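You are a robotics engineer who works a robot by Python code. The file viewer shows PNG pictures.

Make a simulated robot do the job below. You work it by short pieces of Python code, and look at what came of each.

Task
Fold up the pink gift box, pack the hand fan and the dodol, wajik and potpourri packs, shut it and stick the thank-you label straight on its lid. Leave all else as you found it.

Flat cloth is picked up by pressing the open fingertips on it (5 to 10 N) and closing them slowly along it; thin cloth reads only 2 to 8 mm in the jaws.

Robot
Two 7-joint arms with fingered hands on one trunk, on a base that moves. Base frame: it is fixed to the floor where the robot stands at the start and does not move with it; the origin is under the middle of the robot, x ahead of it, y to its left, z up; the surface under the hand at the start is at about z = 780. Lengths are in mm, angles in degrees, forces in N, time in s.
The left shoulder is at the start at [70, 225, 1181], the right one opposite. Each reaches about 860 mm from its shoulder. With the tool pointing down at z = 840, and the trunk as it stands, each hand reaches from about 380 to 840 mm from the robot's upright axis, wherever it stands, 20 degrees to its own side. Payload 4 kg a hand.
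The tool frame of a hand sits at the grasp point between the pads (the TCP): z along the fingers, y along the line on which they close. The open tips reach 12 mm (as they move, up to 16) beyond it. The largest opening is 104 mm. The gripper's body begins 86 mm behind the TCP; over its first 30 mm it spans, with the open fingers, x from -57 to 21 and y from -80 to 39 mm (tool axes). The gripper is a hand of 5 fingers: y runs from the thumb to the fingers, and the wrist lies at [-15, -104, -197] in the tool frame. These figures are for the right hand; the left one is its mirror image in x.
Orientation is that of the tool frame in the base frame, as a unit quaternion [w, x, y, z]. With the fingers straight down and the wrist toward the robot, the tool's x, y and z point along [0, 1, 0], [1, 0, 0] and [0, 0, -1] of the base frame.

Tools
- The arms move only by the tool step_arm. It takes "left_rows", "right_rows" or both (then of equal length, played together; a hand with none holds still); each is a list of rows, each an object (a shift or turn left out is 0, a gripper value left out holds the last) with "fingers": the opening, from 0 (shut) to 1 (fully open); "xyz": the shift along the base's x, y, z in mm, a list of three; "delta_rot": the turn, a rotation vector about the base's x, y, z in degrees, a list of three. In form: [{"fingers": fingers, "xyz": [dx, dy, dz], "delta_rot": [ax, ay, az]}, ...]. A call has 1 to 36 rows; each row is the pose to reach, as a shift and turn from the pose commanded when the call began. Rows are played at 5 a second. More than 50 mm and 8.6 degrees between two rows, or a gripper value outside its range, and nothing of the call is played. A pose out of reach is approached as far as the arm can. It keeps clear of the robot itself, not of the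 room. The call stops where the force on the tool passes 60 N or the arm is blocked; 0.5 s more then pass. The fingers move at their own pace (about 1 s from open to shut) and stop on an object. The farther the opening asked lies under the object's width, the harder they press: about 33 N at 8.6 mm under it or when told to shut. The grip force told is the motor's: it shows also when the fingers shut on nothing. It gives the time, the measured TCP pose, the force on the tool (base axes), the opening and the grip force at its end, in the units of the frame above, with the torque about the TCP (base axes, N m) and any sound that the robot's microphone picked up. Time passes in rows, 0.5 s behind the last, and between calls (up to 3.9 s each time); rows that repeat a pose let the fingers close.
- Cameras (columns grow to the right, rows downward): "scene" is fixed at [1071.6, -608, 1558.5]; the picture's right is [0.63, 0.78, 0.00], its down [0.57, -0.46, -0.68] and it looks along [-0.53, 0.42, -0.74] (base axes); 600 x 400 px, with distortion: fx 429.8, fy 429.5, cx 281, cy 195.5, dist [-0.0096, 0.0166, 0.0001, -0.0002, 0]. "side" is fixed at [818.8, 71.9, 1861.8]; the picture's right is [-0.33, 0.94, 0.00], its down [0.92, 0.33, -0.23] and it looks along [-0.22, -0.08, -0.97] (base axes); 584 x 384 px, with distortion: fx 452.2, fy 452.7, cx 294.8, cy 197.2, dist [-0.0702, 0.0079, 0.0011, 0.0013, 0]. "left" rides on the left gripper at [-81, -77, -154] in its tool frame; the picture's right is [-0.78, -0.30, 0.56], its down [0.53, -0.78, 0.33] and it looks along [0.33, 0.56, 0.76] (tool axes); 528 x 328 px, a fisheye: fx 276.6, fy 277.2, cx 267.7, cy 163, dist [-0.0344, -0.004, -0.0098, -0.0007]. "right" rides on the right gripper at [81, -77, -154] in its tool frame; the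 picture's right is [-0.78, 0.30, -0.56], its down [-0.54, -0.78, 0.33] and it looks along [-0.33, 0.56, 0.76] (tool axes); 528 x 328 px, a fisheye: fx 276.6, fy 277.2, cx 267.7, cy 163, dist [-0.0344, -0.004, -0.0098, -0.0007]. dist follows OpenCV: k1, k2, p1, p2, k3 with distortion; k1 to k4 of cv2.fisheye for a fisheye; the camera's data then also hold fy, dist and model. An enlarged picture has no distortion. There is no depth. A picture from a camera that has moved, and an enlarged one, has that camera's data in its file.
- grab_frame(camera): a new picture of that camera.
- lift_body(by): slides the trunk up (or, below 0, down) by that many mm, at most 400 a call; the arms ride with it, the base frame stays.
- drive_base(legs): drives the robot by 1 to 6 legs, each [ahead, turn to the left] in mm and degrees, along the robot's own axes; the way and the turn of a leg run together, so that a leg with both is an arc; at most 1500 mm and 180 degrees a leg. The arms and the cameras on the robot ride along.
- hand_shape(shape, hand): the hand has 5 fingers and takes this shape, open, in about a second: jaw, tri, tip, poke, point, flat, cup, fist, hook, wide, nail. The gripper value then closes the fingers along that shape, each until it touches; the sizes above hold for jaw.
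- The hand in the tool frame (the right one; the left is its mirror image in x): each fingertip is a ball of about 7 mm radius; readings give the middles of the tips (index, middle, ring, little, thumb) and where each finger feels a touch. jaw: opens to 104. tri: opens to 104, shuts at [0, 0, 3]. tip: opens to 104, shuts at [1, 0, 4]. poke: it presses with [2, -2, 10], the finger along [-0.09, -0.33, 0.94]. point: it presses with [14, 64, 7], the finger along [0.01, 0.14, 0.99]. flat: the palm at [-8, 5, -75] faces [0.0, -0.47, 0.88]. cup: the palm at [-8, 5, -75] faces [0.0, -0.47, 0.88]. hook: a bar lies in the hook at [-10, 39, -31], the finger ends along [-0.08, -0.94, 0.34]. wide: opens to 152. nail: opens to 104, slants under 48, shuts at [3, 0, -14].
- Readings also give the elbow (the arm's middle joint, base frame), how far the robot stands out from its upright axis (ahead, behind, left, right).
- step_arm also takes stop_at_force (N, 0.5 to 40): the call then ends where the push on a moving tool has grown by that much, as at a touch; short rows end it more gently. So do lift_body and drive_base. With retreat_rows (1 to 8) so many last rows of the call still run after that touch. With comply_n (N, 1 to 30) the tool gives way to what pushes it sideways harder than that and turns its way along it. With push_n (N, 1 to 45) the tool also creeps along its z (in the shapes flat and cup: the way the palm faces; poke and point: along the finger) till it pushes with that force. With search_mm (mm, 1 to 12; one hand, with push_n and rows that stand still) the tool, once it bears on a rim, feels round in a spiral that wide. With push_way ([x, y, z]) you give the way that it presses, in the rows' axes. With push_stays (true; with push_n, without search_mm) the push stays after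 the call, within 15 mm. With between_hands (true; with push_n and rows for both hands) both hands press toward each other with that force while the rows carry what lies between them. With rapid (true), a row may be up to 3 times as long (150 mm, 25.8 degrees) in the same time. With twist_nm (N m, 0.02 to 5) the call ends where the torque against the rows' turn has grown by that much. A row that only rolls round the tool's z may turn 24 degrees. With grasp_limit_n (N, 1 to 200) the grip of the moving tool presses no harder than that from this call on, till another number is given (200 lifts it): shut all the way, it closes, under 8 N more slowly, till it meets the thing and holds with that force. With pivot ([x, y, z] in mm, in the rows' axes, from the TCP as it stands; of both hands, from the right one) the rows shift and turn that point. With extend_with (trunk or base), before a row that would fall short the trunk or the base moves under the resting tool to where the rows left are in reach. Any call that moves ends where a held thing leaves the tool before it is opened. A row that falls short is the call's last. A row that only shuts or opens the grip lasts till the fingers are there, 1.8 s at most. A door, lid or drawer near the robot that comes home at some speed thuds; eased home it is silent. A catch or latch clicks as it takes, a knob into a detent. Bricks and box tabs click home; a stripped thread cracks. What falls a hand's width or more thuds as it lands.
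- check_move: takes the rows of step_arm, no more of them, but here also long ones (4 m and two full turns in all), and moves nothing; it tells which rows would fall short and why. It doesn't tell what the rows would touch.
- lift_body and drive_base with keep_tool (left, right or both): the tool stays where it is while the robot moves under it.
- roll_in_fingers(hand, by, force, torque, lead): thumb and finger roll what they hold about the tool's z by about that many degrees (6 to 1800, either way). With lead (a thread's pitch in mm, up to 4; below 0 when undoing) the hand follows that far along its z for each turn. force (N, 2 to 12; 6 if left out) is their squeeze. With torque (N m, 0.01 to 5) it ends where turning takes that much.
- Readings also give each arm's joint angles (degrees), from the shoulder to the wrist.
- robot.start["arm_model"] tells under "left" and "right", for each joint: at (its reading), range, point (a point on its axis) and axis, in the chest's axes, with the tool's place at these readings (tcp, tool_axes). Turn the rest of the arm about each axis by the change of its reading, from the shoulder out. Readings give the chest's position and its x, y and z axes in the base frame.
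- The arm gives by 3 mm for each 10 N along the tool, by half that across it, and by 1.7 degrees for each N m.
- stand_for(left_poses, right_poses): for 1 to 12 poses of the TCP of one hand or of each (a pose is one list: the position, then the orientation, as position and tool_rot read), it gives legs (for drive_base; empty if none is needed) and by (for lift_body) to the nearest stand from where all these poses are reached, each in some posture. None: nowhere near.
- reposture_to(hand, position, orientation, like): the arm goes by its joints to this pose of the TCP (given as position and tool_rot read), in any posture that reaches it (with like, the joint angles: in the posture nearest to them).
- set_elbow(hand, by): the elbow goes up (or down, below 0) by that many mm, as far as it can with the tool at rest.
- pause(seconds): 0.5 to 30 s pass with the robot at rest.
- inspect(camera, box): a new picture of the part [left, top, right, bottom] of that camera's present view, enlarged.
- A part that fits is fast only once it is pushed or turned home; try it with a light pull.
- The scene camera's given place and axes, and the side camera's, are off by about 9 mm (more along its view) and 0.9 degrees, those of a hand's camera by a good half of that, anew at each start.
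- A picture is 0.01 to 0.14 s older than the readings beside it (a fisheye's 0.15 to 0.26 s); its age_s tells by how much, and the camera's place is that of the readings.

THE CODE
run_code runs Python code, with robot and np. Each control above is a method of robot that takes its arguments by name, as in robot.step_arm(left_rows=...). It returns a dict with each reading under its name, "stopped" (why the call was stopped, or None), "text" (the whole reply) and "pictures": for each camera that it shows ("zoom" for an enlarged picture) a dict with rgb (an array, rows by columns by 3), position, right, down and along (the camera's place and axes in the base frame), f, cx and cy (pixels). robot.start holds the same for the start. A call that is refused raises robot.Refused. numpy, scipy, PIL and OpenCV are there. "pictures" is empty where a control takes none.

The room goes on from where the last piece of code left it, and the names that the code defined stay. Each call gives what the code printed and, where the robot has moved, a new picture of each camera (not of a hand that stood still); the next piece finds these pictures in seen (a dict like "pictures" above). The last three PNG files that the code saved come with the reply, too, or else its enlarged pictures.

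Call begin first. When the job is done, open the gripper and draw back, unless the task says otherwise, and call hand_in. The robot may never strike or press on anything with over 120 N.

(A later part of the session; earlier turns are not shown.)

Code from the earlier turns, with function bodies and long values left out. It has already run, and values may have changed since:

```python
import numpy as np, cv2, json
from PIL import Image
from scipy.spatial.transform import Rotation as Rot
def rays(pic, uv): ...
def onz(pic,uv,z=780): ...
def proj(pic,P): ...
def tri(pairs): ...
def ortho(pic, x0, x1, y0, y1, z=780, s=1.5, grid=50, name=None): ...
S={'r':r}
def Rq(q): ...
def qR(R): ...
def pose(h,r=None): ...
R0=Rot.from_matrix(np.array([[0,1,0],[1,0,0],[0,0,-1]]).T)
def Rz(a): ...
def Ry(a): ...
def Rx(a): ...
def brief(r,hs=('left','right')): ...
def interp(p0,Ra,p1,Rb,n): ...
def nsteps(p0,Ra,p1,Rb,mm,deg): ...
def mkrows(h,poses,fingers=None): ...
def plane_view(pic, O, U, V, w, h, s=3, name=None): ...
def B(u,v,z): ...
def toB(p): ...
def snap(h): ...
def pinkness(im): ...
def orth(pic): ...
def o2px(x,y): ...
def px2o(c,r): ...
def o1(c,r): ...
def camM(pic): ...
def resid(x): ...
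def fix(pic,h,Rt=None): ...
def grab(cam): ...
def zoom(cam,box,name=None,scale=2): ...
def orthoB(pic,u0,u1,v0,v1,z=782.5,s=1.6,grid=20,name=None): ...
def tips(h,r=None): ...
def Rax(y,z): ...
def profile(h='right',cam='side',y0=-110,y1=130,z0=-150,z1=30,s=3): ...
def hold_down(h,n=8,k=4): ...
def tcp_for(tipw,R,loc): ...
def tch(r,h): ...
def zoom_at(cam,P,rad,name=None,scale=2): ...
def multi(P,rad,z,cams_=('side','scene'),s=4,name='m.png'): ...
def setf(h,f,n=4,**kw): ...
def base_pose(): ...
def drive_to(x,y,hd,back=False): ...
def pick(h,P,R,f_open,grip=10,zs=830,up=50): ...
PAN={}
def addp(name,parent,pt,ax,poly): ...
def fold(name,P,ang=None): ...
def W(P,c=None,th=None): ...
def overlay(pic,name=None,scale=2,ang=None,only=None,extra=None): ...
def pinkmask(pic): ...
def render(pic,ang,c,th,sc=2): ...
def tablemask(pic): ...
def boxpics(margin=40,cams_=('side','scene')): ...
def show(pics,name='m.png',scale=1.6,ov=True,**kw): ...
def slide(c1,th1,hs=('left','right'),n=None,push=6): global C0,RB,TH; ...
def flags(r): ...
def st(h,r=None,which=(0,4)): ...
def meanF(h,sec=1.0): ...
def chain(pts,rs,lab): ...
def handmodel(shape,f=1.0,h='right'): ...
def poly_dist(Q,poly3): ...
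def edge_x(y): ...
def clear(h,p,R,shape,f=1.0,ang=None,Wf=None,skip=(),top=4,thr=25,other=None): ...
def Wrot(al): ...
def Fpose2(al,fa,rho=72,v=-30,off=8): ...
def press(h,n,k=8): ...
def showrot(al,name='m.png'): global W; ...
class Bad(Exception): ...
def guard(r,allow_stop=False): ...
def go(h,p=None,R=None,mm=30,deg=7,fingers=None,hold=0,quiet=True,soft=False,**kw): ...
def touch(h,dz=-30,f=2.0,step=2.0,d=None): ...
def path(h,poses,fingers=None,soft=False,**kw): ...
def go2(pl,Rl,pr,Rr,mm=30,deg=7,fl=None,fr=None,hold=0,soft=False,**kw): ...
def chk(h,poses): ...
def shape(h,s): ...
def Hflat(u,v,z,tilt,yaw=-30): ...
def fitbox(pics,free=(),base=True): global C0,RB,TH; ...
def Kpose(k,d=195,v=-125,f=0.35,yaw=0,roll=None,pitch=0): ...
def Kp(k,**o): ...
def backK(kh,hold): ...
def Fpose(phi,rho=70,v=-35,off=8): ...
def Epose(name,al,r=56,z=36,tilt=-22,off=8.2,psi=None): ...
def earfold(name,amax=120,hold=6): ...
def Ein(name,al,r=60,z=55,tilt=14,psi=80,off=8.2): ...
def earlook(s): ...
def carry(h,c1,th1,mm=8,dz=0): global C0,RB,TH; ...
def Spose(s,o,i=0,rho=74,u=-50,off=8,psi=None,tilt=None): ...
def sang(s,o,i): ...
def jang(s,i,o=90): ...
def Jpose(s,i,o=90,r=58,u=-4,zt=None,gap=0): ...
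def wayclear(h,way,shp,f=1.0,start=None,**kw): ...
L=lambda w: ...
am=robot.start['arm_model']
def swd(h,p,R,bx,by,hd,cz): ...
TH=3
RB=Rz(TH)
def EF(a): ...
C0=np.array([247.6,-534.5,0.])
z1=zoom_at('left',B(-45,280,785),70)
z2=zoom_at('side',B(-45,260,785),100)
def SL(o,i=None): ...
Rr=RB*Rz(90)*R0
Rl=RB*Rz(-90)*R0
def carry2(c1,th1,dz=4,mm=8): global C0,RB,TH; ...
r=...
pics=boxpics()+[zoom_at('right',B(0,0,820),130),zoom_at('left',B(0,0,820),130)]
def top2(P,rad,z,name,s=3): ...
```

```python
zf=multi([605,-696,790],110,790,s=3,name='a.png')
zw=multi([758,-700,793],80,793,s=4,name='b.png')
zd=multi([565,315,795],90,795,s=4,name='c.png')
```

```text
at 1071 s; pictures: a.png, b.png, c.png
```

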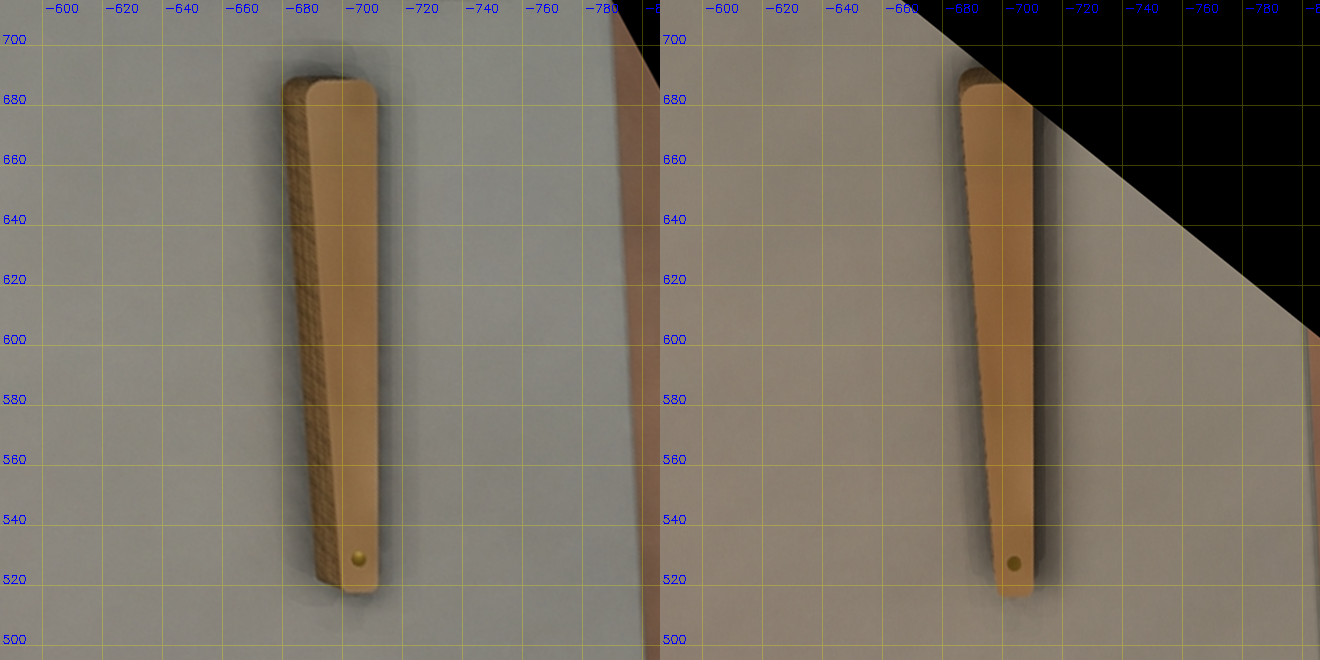

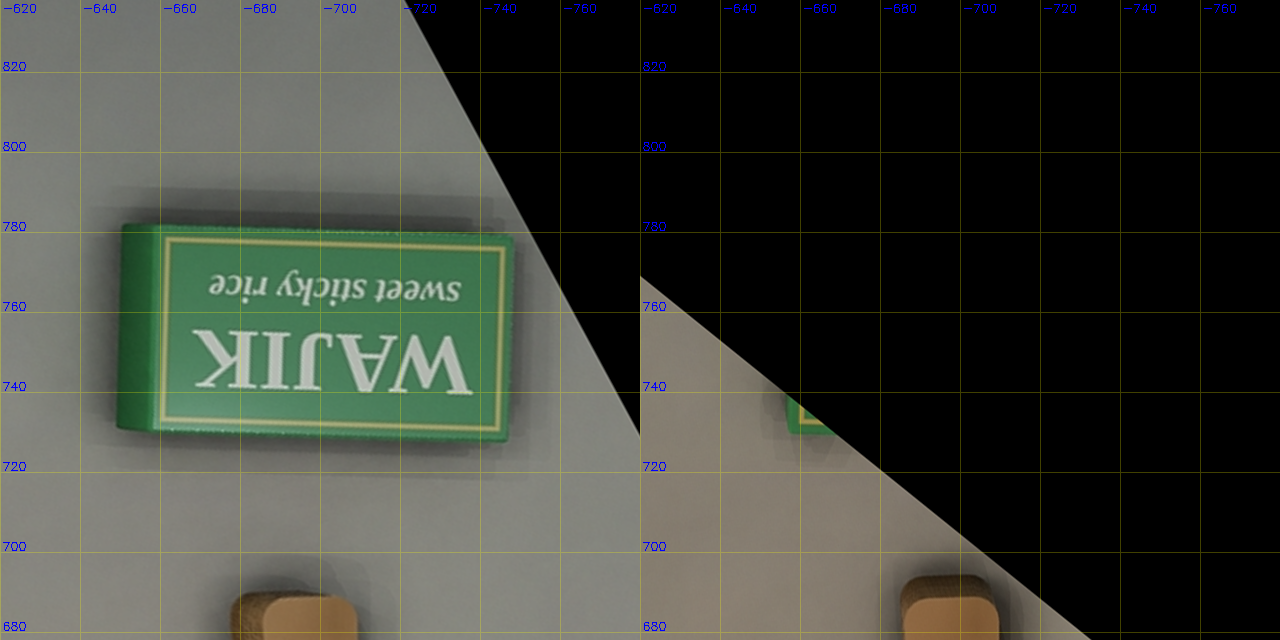

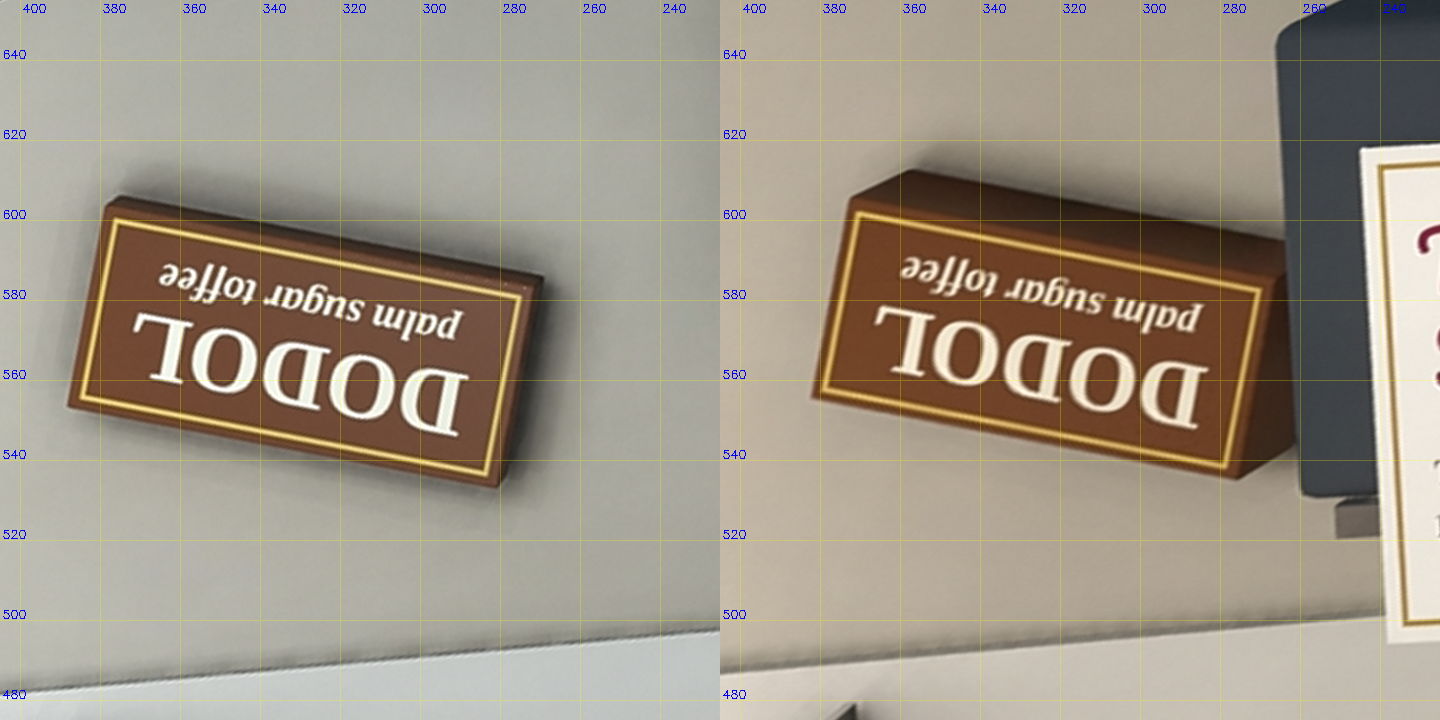

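```python
go2(B(-70,200,1000),RB*Rz(-45)*R0,B(-70,-200,1000),RB*Rz(45)*R0,mm=25)
brief(S['r'])
Rf=Rz(92)*R0;Pf=np.array([606,-701,792.]);Rw=Rz(-2)*R0;Pw=np.array([755,-699,792.])
for c in[(-20,-470,0,1150),(0,-480,0,1130),(30,-480,0,1130),(60,-480,0,1130),(30,-480,10,1130)]:
    print(c,swd('right',Pf,Rf,*c),swd('right',Pw,Rw,*c),swd('right',B(10,0,795),RB*R0,*c),swd('left',np.array([705,-75,792.]),Rz(-90)*R0,*c),swd('left',np.array([705,-75,792.]),R0,*c))
print(robot.stand_for(right_poses=[L((Pf,Rf)),L((Pw,Rw)),L((Pf+[0,0,120],Rf)),L((Pw+[0,0,120],Rw))])['text'])
print(robot.check_move(right_rows=[{'xyz':[0,-50,0]}])['text'])
```

```text
t 1072.9 stopped=None
 left p=[248.6, -273.4, 1000.9] q=[0.002, 0.911, 0.412, -0.001] F=[-0.3, -0.3, -0.4] M=[0.04, -0.03, -0.01] w=40.3 gf=0.1
   j=[82.0, 69.0, -88.1, 134.1, 63.9, -55.9, 35.1] el=[54.3, 92.8, 1209.2]
 right p=[273.8, -669.5, 1003.3] q=[0.0, 0.355, 0.935, 0.001] F=[-0.3, 0.8, -0.4] M=[-0.02, 0.0, -0.02] w=39.7 gf=0.1
   j=[39.1, 54.1, -30.6, 115.3, 76.8, -76.9, -10.1] el=[-20.8, -919.2, 1081.8]
  * left joints allow a turn about the tool's z of: [210.0, -120.0]
  * right joints allow a turn about the tool's z of: [160.0, -170.0]
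(-20, -470, 0, 1150) 606 621 320 741 603
(0, -480, 0, 1130) 580 597 306 723 582
(30, -480, 0, 1130) 552 568 290 696 555
(60, -480, 0, 1130) 523 539 277 669 528
(30, -480, 10, 1130) 519 531 262 728 589
legs: [[300.0, 0.0]]
by: -100.0
every row is in reach
right fingertips at the last pose, as now bent (base frame): [[289.0, -696.0, 997.0], [301.0, -707.0, 997.0], [314.0, -718.0, 1001.0], [326.0, -726.0, 1013.0], [255.0, -742.0, 998.0]]
at 1073 s; pictures: scene, right, left, side
```

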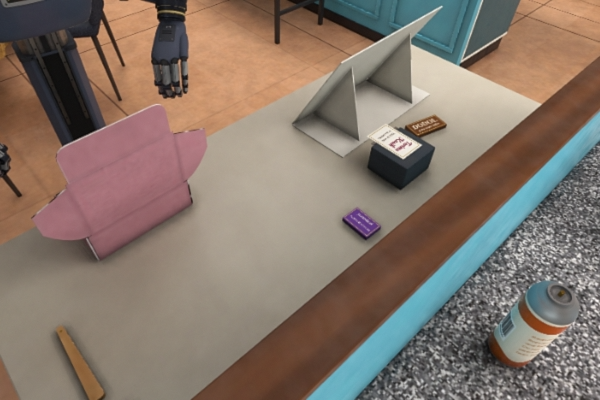

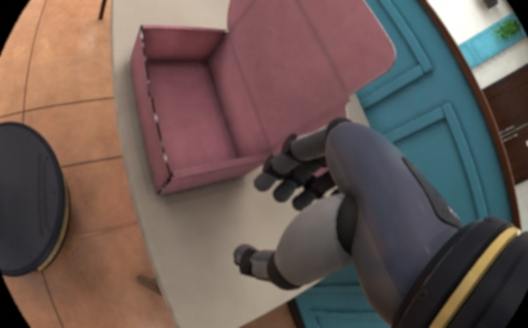

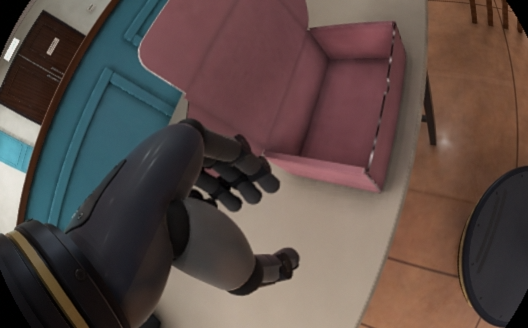

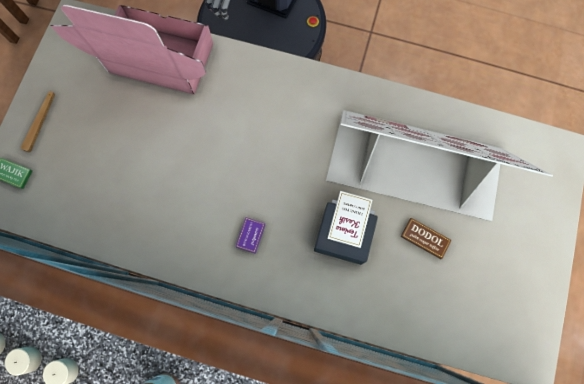

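```python
def rel(x,y,z):
    p,h=base_pose();return np.array([p[0],p[1],0])+Rz(h).apply([x,y,z])
def relR(yaw,pitch=0): return Rz(base_pose()[1]+yaw)*Ry(pitch)*R0
go2(rel(350,290,980),relR(0,-20),rel(400,-350,1000),relR(70),mm=25)
brief(S['r'])
```

```text
t 1074.0 stopped=None
 left p=[226.6, -232.6, 993.1] q=[0.041, 0.865, 0.498, 0.036] F=[0.3, 0.1, 0.8] M=[0.03, 0.02, 0.02] w=40.5 gf=0.0
   j=[76.1, 80.8, -88.6, 143.7, 46.1, -53.4, 50.0] el=[-6.8, 118.8, 1211.4]
 right p=[233.2, -725.4, 998.9] q=[0.001, 0.295, 0.955, 0.001] F=[-0.7, -0.2, 0.6] M=[0.04, 0.01, 0.0] w=39.7 gf=0.1
   j=[28.5, 66.7, -22.4, 116.4, 90.9, -72.2, -26.2] el=[-82.9, -952.1, 1115.3]
  * left hand out of reach, approached as far as the arm can: row 3 (row 3: joint 4 at its end (1 is at the shoulder); short by 15.0 mm and 5.0 degrees)
  * left joints allow a turn about the tool's z of: [230.0, 0.0]
  * right joints allow a turn about the tool's z of: [160.0, -170.0]
Traceback (most recent call last):
  File "code129", line 5, in <module>
    go2(rel(350,290,980),relR(0,-20),rel(400,-350,1000),relR(70),mm=25)
    ~~~^^^^^^^^^^^^^^^^^^^^^^^^^^^^^^^^^^^^^^^^^^^^^^^^^^^^^^^^^^^^^^^^
  File "code51", line 27, in go2
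    r=robot.step_arm(left_rows=mkrows('left',A,fl),right_rows=mkrows('right',Bb,fr),**kw);S['r']=r;guard(r,soft);return r
                                                                                                   ~~~~~^^^^^^^^
  File "code51", line 3, in guard
    if any('out of reach' in f for f in flags(r)): brief(r);raise Bad('reach')
                                                            ^^^^^^^^^^^^^^^^^^
Bad: reach
at 1074 s; pictures: scene, right, left, side
```

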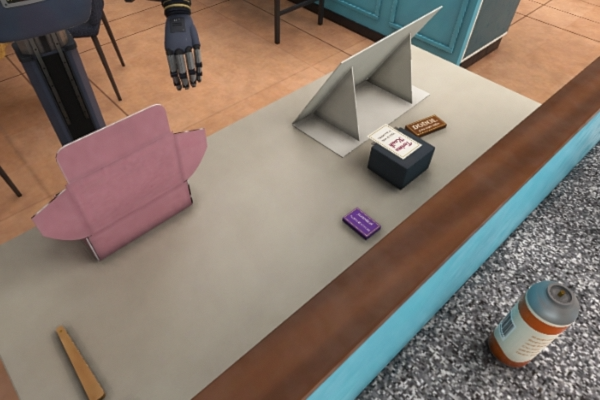

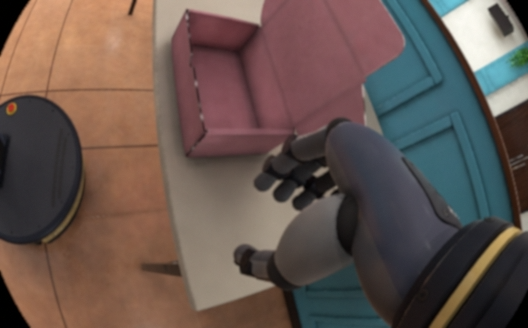

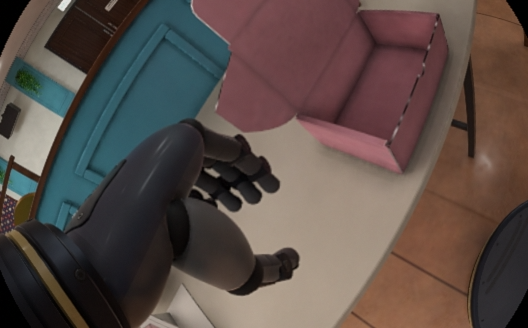

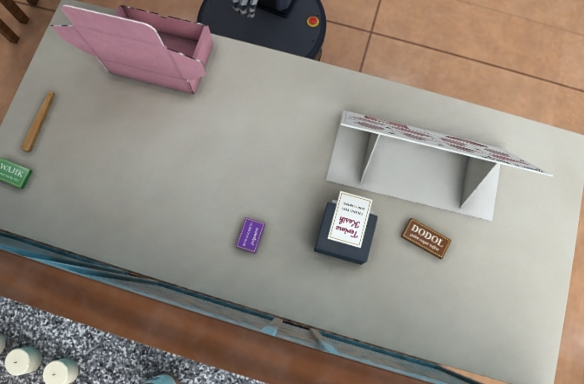

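```python
go('left',rel(450,285,960),relR(-15),mm=25);go('right',rel(400,-345,980),relR(70),mm=25)
r=robot.set_elbow(hand='left',by=-80);S['r']=r
brief(S['r'])
r=robot.drive_base(legs=[[200,0],[0,2]]);S['r']=r;print(r['stopped'],base_pose())
r=robot.lift_body(by=-80,keep_tool='both');S['r']=r;brief(r)
```

```text
t 1078.3 stopped=None
 left p=[278.6, -172.0, 959.6] q=[0.0, 0.817, 0.577, 0.002] F=[0.0, -0.8, -0.1] M=[-0.03, 0.0, 0.04] w=40.5 gf=0.1
   j=[22.4, 72.2, -29.7, 129.8, 52.5, -64.6, 35.5] el=[-22.1, 110.9, 1130.2]
 right p=[177.9, -791.7, 981.1] q=[0.001, 0.211, 0.978, -0.001] F=[-0.6, 1.0, 0.4] M=[-0.02, 0.03, 0.02] w=39.8 gf=0.1
   j=[1.8, 88.8, -10.1, 113.7, 115.8, -59.2, -56.5] el=[-148.9, -976.6, 1218.1]
None (array([   4.2, -432. ]), np.float64(-2.584871174065684))
t 1082.6 stopped=None
 left p=[467.4, -169.2, 960.8] q=[0.0, 0.807, 0.591, 0.003] F=[-0.8, -0.7, -0.6] M=[0.0, 0.0, -0.01] w=40.5 gf=0.0
   j=[34.0, 72.4, -25.7, 131.4, 64.3, -75.8, 34.0] el=[175.7, 98.0, 1070.7]
 right p=[387.1, -795.3, 980.7] q=[0.0, 0.193, 0.981, -0.001] F=[-0.8, -0.7, 0.4] M=[-0.04, 0.02, -0.01] w=39.8 gf=0.0
   j=[6.2, 95.5, -4.9, 114.2, 124.4, -64.7, -53.6] el=[64.2, -989.9, 1181.5]
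at 1083 s; pictures: scene, right, left, side
```

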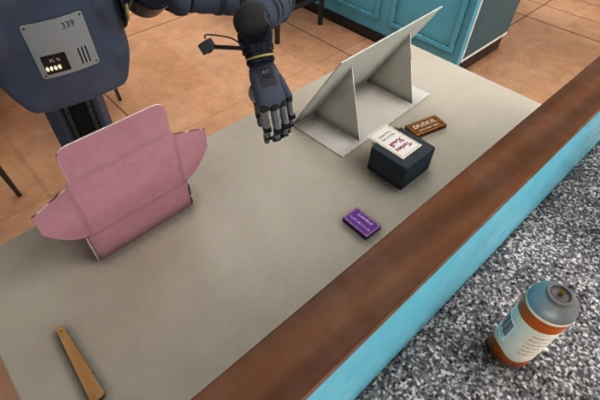

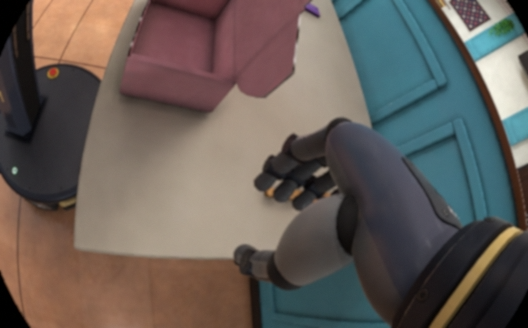

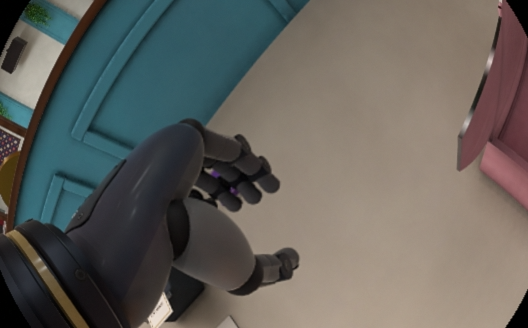

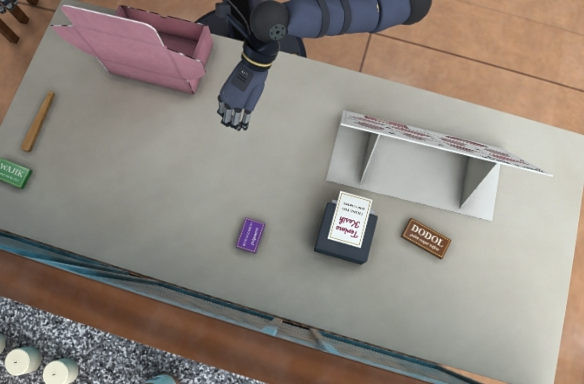

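```python
pic=grab('side');print(onz(pic,np.array([[17.,40.],[3.,72.]]),0))
way=[(np.array([520,-760,940.]),Rf),(Pf+[0,0,80],Rf),(Pf,Rf)]
print(chk('right',way));wayclear('right',way,'jaw',0.42)
zoom('side',[0,0,70,90],'a.png')
```

```text
[[  105.35 -1572.3      0.  ]
 [  278.74 -1554.14     0.  ]]
every row is in reach
  [ 171.5 -302.5  940. ] (86, 'dR', 'ix1')
  [ 260.9 -248.8  872. ] (80, 'table', 'miT')
  [ 260.9 -248.8  792. ] (0, 'table', 'miT')
at 1083 s; pictures: scene, side, a.png
```

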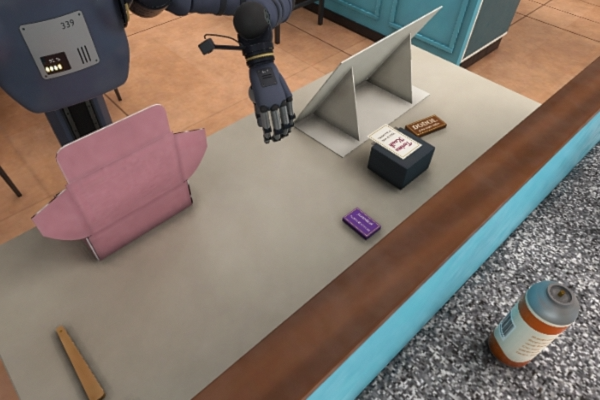

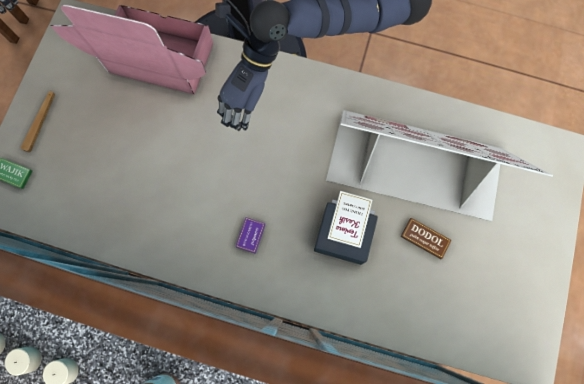

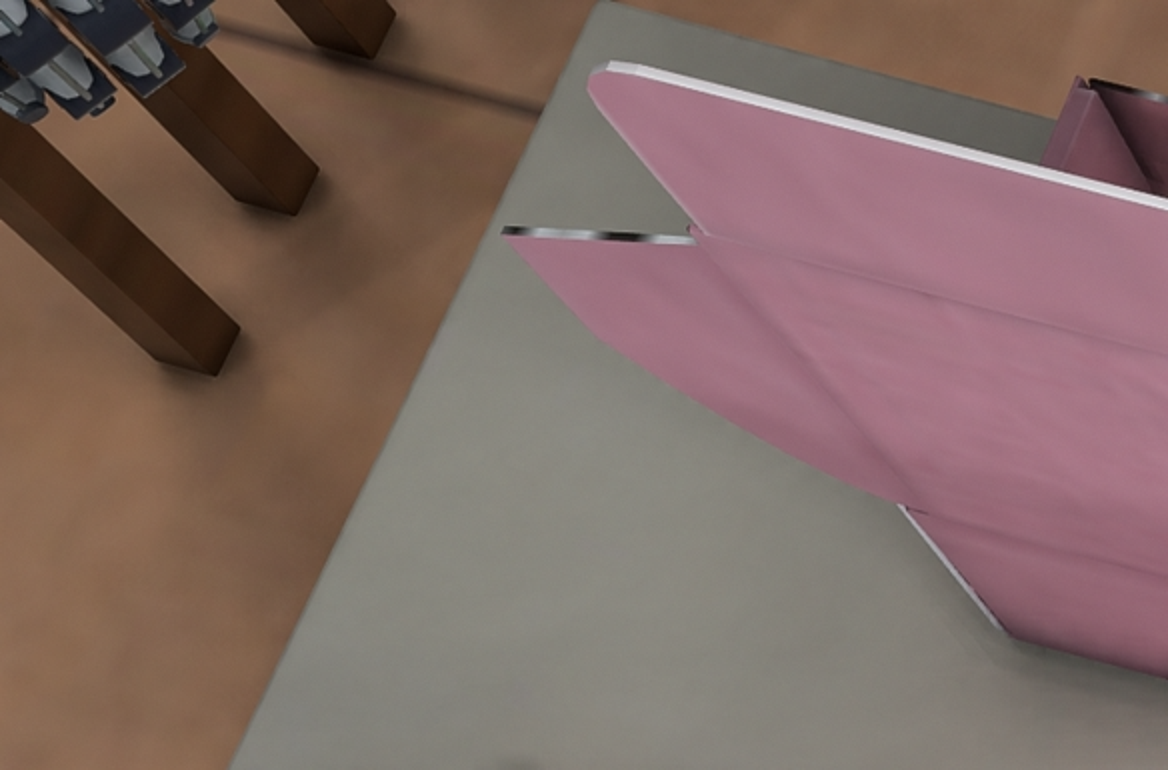

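```python
go('right',*way[0],mm=25)
ok=pick('right',Pf,Rf,0.42,grip=8,up=40)
brief(S['r'],('right',))
z1=zoom_at('right',pose('right')[0],100);z2=zoom_at('side',pose('right')[0],110);show([z1,z2],ov=False,scale=1.3)
```

```text
t 1085.8 stopped=None
 left p=[467.3, -169.5, 960.3] q=[0.0, 0.807, 0.591, 0.003] F=[0.8, 0.9, 0.4] M=[0.0, -0.03, -0.03] w=40.5 gf=0.0
   j=[34.2, 72.3, -25.6, 131.4, 64.4, -76.0, 34.0] el=[173.0, 95.7, 1070.2]
 right p=[558.1, -733.6, 906.6] q=[-0.002, -0.02, 1.0, -0.001] F=[0.0, 0.3, 0.8] M=[-0.01, -0.02, 0.01] w=41.8 gf=0.0
   j=[-66.7, 139.6, 36.6, 70.7, 163.9, -63.6, -100.2] el=[300.6, -876.5, 1236.4]
  * right hand out of reach, approached as far as the arm can: row 3 (row 3: joint 1, 5 at its end (1 is at the shoulder); short by 20.0 mm and 0.0 degrees)
  * right joints allow a turn about the tool's z of: [60.0, 0.0]
Traceback (most recent call last):
  File "code132", line 3, in <module>
    ok=pick('right',Pf,Rf,0.42,grip=8,up=40)
  File "code26", line 3, in pick
    go(h,P+[0,0,zs+40],R,fingers=f_open,quiet=True)
    ~~^^^^^^^^^^^^^^^^^^^^^^^^^^^^^^^^^^^^^^^^^^^^^
  File "code51", line 10, in go
    guard(r,soft)
    ~~~~~^^^^^^^^
  File "code51", line 3, in guard
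    if any('out of reach' in f for f in flags(r)): brief(r);raise Bad('reach')
                                                            ^^^^^^^^^^^^^^^^^^
Bad: reach
at 1086 s; pictures: scene, right, side
```

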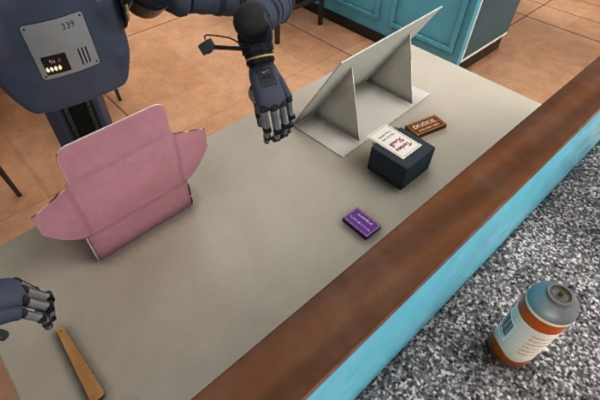

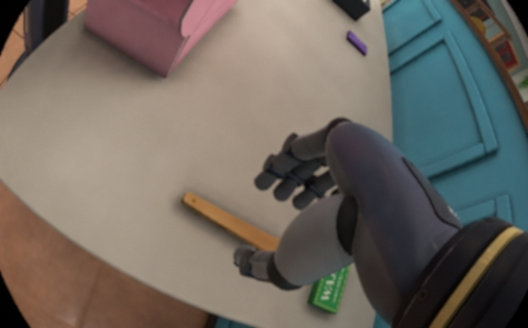

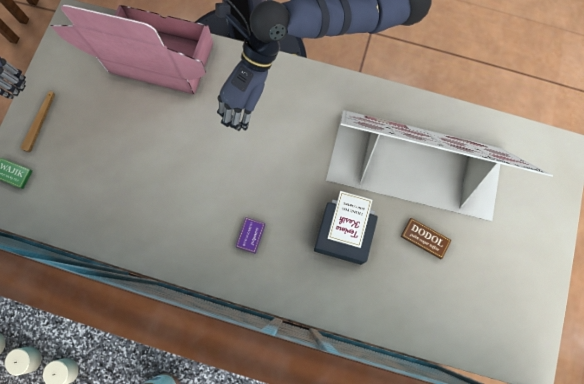

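```python
r=robot.set_elbow(hand='right',by=-190);S['r']=r;brief(r,('right',))
print(chk('right',[(Pf+[0,0,80],Rf),(Pf,Rf)]))
```

```text
t 1086.2 stopped=None
 right p=[558.2, -733.3, 906.7] q=[-0.001, -0.02, 1.0, -0.001] F=[0.5, -0.8, -0.6] M=[-0.01, -0.01, -0.03] w=41.8 gf=0.0
   j=[-66.7, 139.5, 36.7, 70.8, 163.9, -63.5, -100.2] el=[300.6, -876.5, 1236.4]
  * right hand out of reach, approached as far as the arm can: row 1
right hand would fall short: row 1, 2 (row 1: joint 1, 5 at its end (1 is at the shoulder); short by 65.0 mm and 0.0 degrees; another posture of the arm reaches the last pose; with extend_with the robot looks for a place from which the rows are in reach)
at 1086 s; pictures: scene, side
```

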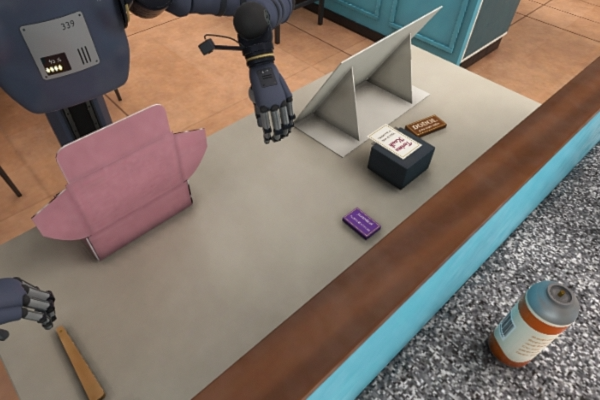

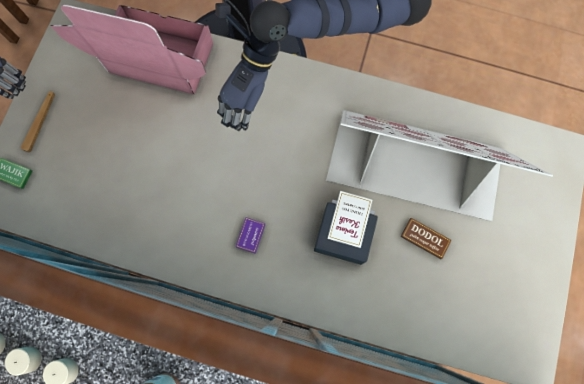

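```python
from scipy.optimize import least_squares
def fk(h,q,chest=None):
    m=am[h];Rm=np.eye(3);t=np.zeros(3);pts=[]
    for a,p,qi,q0 in zip(m['axis'],m['point'],q,m['at']):
        a=np.array(a)/np.linalg.norm(a);p=np.array(p,float);pts.append(Rm@p+t)
        Q=Rot.from_rotvec(a*np.radians(qi-q0)).as_matrix();t=t+Rm@(p-Q@p);Rm=Rm@Q
    tcp=Rm@np.array(m['tcp'])+t;Rt=Rm@np.array(m['tool_axes']).T
    cp,cR=chest or (np.array(S['r']['chest position']),np.array(S['r']['chest axes']).T)
    return cp+cR@tcp,Rot.from_matrix(cR@Rt),np.array([cp+cR@p for p in pts])
for h in('left','right'):
    p,R,pts=fk(h,S['r'][h+'_joint angles']);print(p-pose(h)[0],np.degrees((R*pose(h)[1].inv()).magnitude()),pts[3],S['r'][h+'_elbow'],pose(h)[1].inv().apply(pts[5]-p),pose(h)[1].inv().apply(pts[6]-p))
go('right',[520,-760,940],Rf,mm=20);go('right',[387,-795,980],Rz(67)*R0,mm=25);brief(S['r'],('right',))
r=robot.set_elbow(hand='right',by=-170);S['r']=r;brief(r,('right',))
print(chk('right',way))
```

```text
[-0.38 -0.63 -0.32] 0.05690896632183962 [ 173.39   97.74 1068.14] [173.0, 95.7, 1070.2] [  15.15 -104.32 -197.23] [  15.12  -71.24 -153.32]
[-0.41  0.48  1.32] 0.23495450092136808 [ 297.57 -875.83 1235.6 ] [300.6, -876.5, 1236.4] [ -14.31 -105.07 -196.88] [ -14.51  -71.84 -153.08]
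t 1089.1 stopped=None
 right p=[389.3, -791.5, 981.8] q=[0.0, 0.199, 0.98, 0.002] F=[-0.3, 0.8, 0.8] M=[-0.03, -0.03, -0.02] w=42.2 gf=0.1
   j=[-9.5, 90.3, 15.4, 114.0, 120.2, -69.6, -49.3] el=[69.0, -989.9, 1149.2]
  * right joints allow a turn about the tool's z of: [200.0, -150.0]
t 1089.6 stopped=None
 right p=[389.4, -793.0, 980.8] q=[-0.001, 0.198, 0.98, 0.002] F=[0.6, -0.3, 0.4] M=[0.0, -0.02, 0.05] w=42.2 gf=0.0
   j=[-9.4, 90.1, 15.5, 114.0, 120.0, -69.9, -49.3] el=[68.3, -989.1, 1147.0]
  * right hand out of reach, approached as far as the arm can: row 1
every row is in reach
at 1090 s; pictures: scene, right, side
```

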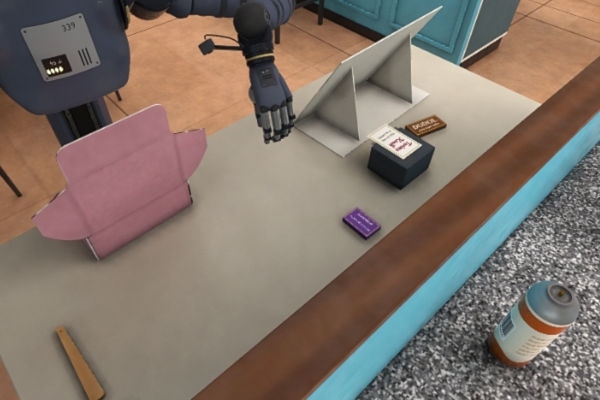

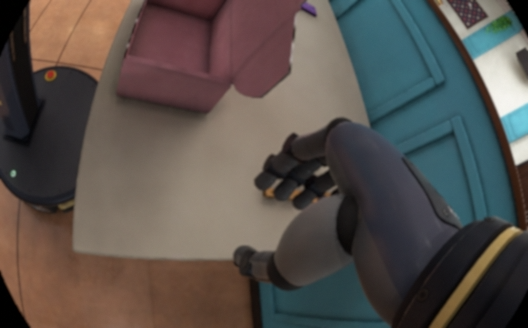

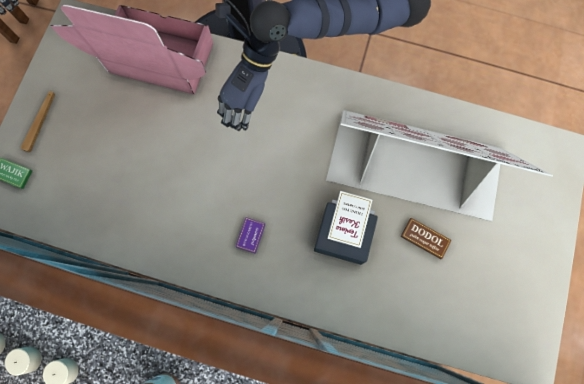

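```python
def ik(h,p,R,q0,chest=None,w=0.02):
    lo,hi=np.array(am[h]['range']).T
    def f(q):
        a,Ra,_=fk(h,q,chest);return np.r_[a-p,np.degrees((Ra*R.inv()).as_rotvec())*3,w*(q-q0)]
    s=least_squares(f,np.clip(q0,lo+3,hi-3),bounds=(lo+2,hi-2));a,Ra,pts=fk(h,s.x,chest)
    return s.x,float(np.linalg.norm(a-p)+np.degrees((Ra*R.inv()).magnitude())),pts
qn=np.array([45,35,-50,85,75,-75,-50.])
pt=np.array([440,-790,930.]);Rt=Rz(75)*R0
q1,e,pts=ik('right',pt,Rt,qn);print(q1.round(0),e,pts[3])
qc=np.array(S['r']['right_joint angles'])
for t in np.linspace(0,1,7):
    p,R,pts=fk('right',qc+(q1-qc)*t);print(p.round(0),pts[3].round(0),clear('right',p,R,'jaw',0.42,thr=999,top=1))
for P_,R_ in((Pf,Rf),(Pw,Rw)):
    q,e,pts=ik('right',P_,R_,qn);print(q.round(0),e,pts[3].round(0))
```

```text
[ 39.  72. -31. 102. 109. -81. -56.] 0.010390708895850233 [ 132.89 -973.38 1067.5 ]
[ 389. -793.  981.] [  68. -990. 1147.] [(99, 'dR', 'mi1')]
[ 393. -803.  972.] [  67. -990. 1130.] [(108, 'dR', 'mi1')]
[ 399. -809.  962.] [  72. -988. 1112.] [(112, 'dR', 'mi1')]
[ 407. -809.  952.] [  81. -986. 1097.] [(112, 'dR', 'mi1')]
[ 416. -806.  943.] [  95. -983. 1083.] [(108, 'dR', 'mi1')]
[ 427. -799.  935.] [ 112. -979. 1073.] [(102, 'dR', 'mi1')]
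[ 440. -790.  930.] [ 133. -973. 1067.] [(95, 'dR', 'mi1')]
[ 58.  29. -44.  48.  87. -89. -87.] 0.018948647447746107 [ 314. -817.  998.]
[ 61.  18. -47.  43.  37. -54.  17.] 0.013905031173618238 [ 344. -760. 1002.]
at 1090 s; pictures: none, as the robot has not moved
```

```python
def repost(h,p,R,q):
    r=robot.reposture_to(hand=h,position=[float(x) for x in p],orientation=[float(x) for x in qR(R)],like=[float(x) for x in q]);S['r']=r;brief(r,(h,));return r
repost('right',pt,Rt,q1)
go('right',[540,-740,890],Rf,mm=25);brief(S['r'],('right',))
ok=pick('right',Pf,Rf,0.42,grip=8,up=40)
brief(S['r'],('right',))
z1=zoom_at('right',pose('right')[0],100);z2=zoom_at('scene',pose('right')[0],110);show([z1,z2],ov=False,scale=1.3)
```

```text
t 1091.9 stopped=None
 right p=[440.7, -789.8, 929.3] q=[0.002, 0.131, 0.991, 0.002] F=[-0.3, -0.5, 0.6] M=[0.01, -0.01, 0.02] w=42.2 gf=0.0
   j=[35.9, 70.8, -27.7, 102.2, 107.3, -81.1, -55.7] el=[133.4, -969.9, 1067.5]
t 1094.0 stopped=None
 right p=[539.6, -738.5, 890.3] q=[-0.001, -0.017, 1.0, 0.0] F=[0.5, -0.7, 0.0] M=[0.0, 0.01, 0.02] w=42.2 gf=0.1
   j=[54.3, 44.5, -39.1, 75.0, 95.4, -95.6, -72.7] el=[261.1, -891.3, 1023.3]
  * right joints allow a turn about the tool's z of: [220.0, -110.0]
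right tcp [ 263.7 -248.5  792.3] tips [[258.3, -219.4, 788.0], [263.7, -278.6, 788.8]] F [-0.2  0.2  1.1] touch None w 43.9 stopped in row 11 (right hand): the force on the tool change 
right tcp [ 263.1 -250.2  793. ] tips [[257.1, -239.6, 789.2], [263.1, -266.8, 789.9]] F [-1.1  0.6  1.2] touch [[6.1, 6.3, 3.6], [-10.8, 5.8, 3.7], [-26.7, 7.1, 2.1], None, [0.3, -12.6, 3.0]] w 10.5  
right tcp [ 262.  -250.3  832.6] tips [[256.0, -239.8, 828.8], [262.0, -266.9, 829.5]] F [ 0.1  0.1 -0.5] touch [[6.2, 6.6, 3.8], [-10.5, 5.9, 3.5], [-26.8, 6.3, 1.6], None, [0.4, -11.9, 3.4]] w 10.5  
t 1105.1 stopped=None
 right p=[607.2, -702.5, 832.6] q=[0.002, -0.017, 1.0, 0.0] F=[0.1, 0.1, -0.5] M=[0.01, 0.05, -0.01] w=10.5 gf=8.6
   j=[60.1, 30.5, -44.1, 52.1, 88.9, -91.0, -83.2] el=[314.3, -827.2, 1014.6]
  * right_touch: [[6.2, 6.6, 3.8], [-10.5, 5.9, 3.5], [-26.8, 6.3, 1.6], -, [0.4, -11.9, 3.4]]
  * right joints allow a turn about the tool's z of: [240.0, -30.0]
at 1105 s; pictures: scene, right, side, m.png
```

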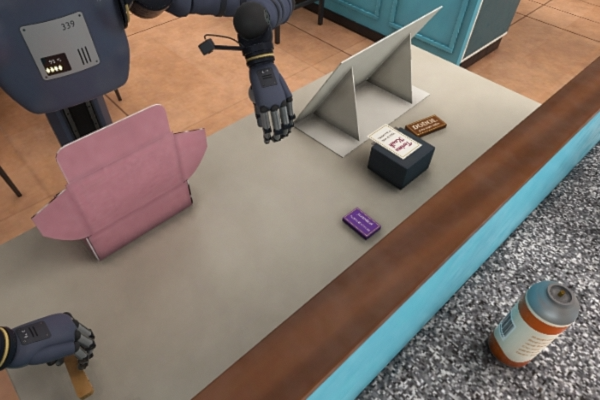

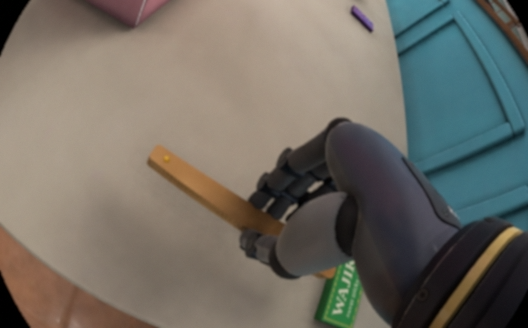

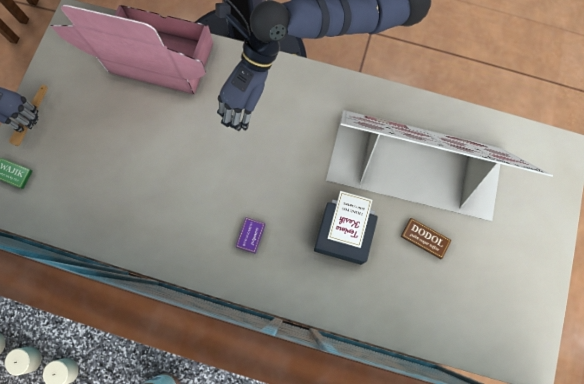

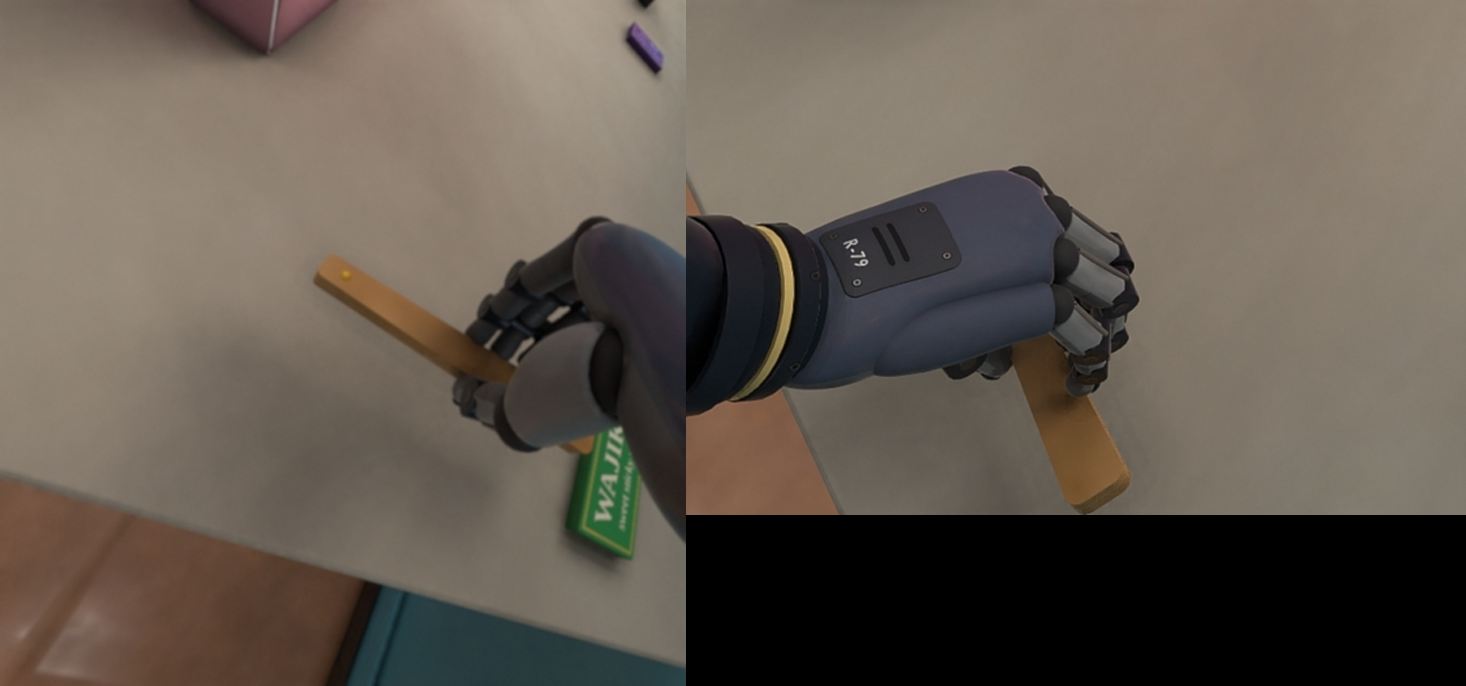

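```python
go('right',[590,-765,890],Rf,mm=15)
r=robot.drive_base(legs=[[-170,0]]);S['r']=r;print(r['stopped'],base_pose(),flags(r))
r=robot.lift_body(by=70);S['r']=r;brief(r)
Rb=RB*Rz(-0.5)*R0
way=[(B(-40,-270,930),RB*Rz(50)*R0),(B(-20,-130,930),RB*Rz(20)*R0),(B(0,0,920),Rb),(B(16,0,890),Rb),(B(18,0,800),Rb)]
wayclear('right',way,'jaw',0.25);print(chk('right',way))
def fanclear(p,R):
    Q=p+R.apply([[x,-3,3] for x in np.linspace(-90,90,10)]);return min((int(poly_dist(Q,W(fold(k,pp['poly']))).min()-12),k) for k,pp in PAN.items() if k!='base')
prev=pose('right')
for w in way: print(min(fanclear(p,R) for p,R in interp(*prev,*w,8)));prev=w
```

```text
None (array([-167.2, -424.2]), np.float64(-2.613488766323963)) []
t 1109.6 stopped=None
 left p=[294.9, -162.0, 1029.2] q=[-0.001, 0.807, 0.591, 0.002] F=[0.0, 1.6, 0.2] M=[-0.05, -0.03, -0.01] w=40.5 gf=0.1
   j=[33.8, 72.1, -25.0, 131.3, 64.4, -76.3, 33.8] el=[-0.3, 101.2, 1137.1]
 right p=[418.8, -759.9, 958.5] q=[-0.005, -0.016, 1.0, -0.001] F=[0.0, -0.3, 0.5] M=[-0.01, 0.01, 0.02] w=11.3 gf=7.7
   j=[63.8, 37.0, -41.6, 52.9, 91.4, -99.4, -84.2] el=[130.3, -850.2, 1111.0]
  * right_touch: [[6.6, 6.0, 4.2], [-10.7, 5.7, 3.9], [-26.4, 5.8, 0.9], -, [-0.1, -12.2, 3.2]]
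  [ -40. -270.  930.] (57, 'dR', 'mi1')
  [ -20. -130.  930.] (46, 'dR', 'ri1')
  [  0.   0. 920.] (28, 'lid', 'mi1')
  [ 16.  -0. 890.] (11, 'lid', 'mi1')
  [ 18.  -0. 800.] (5, 'K', 'mi1')
every row is in reach
(102, 'dR')
(49, 'F')
(42, 'iR')
(20, 'iL')
(11, 'iL')
at 1110 s; pictures: scene, right, left, side
```

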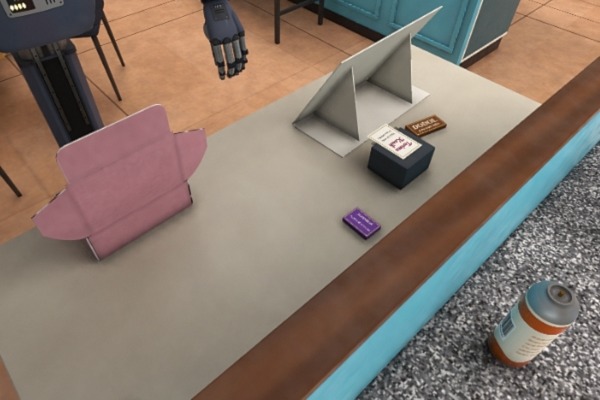

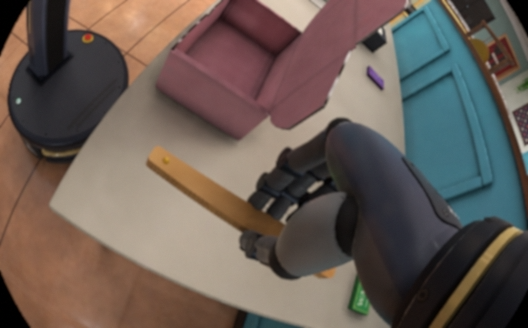

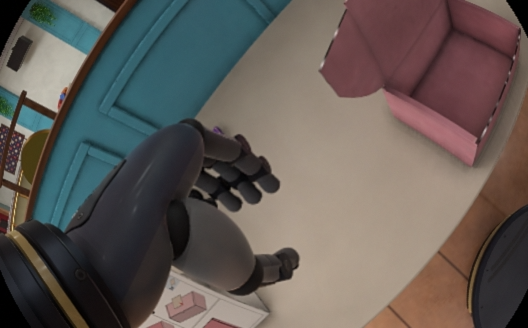

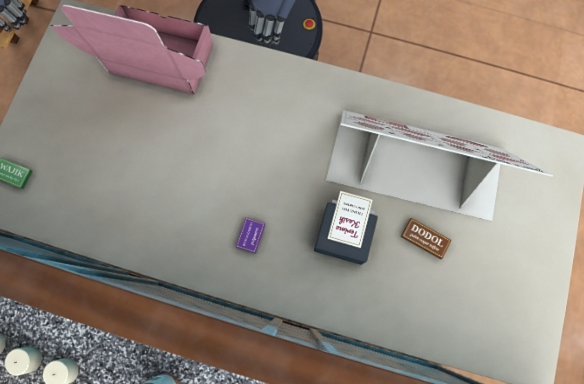

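```python
for w in way[:3]: go('right',*w,mm=20,deg=5)
go('right',B(14,0,890),Rb,mm=12);st('right')
r=go('right',B(15,0,810),Rb,mm=10,soft=True);st('right')
show([zoom_at('right',B(10,0,800),110),zoom_at('left',B(10,0,820),130)],scale=1.3)
```

```text
right tcp [ 16.6   1.1 890. ] tips [[27.0, 7.3, 886.1], [-1.1, 1.2, 886.4]] F [ 0.   0.8 -0.1] touch [[5.3, 6.1, 3.3], [-10.5, 6.0, 4.0], [-28.5, 6.5, 2.0], None, [0.3, -12.5, 3.2]] w 11.0  
right tcp [ 15.    0.1 809.7] tips [[25.5, 6.3, 806.0], [-2.7, 0.2, 805.9]] F [ 0.2 -1.   0.1] touch [[6.6, 5.5, 3.5], [-11.0, 5.7, 4.5], [-27.7, 5.5, 1.9], None, [1.0, -12.2, 2.5]] w 11.0
at 1119 s; pictures: scene, right, side, m.png
```

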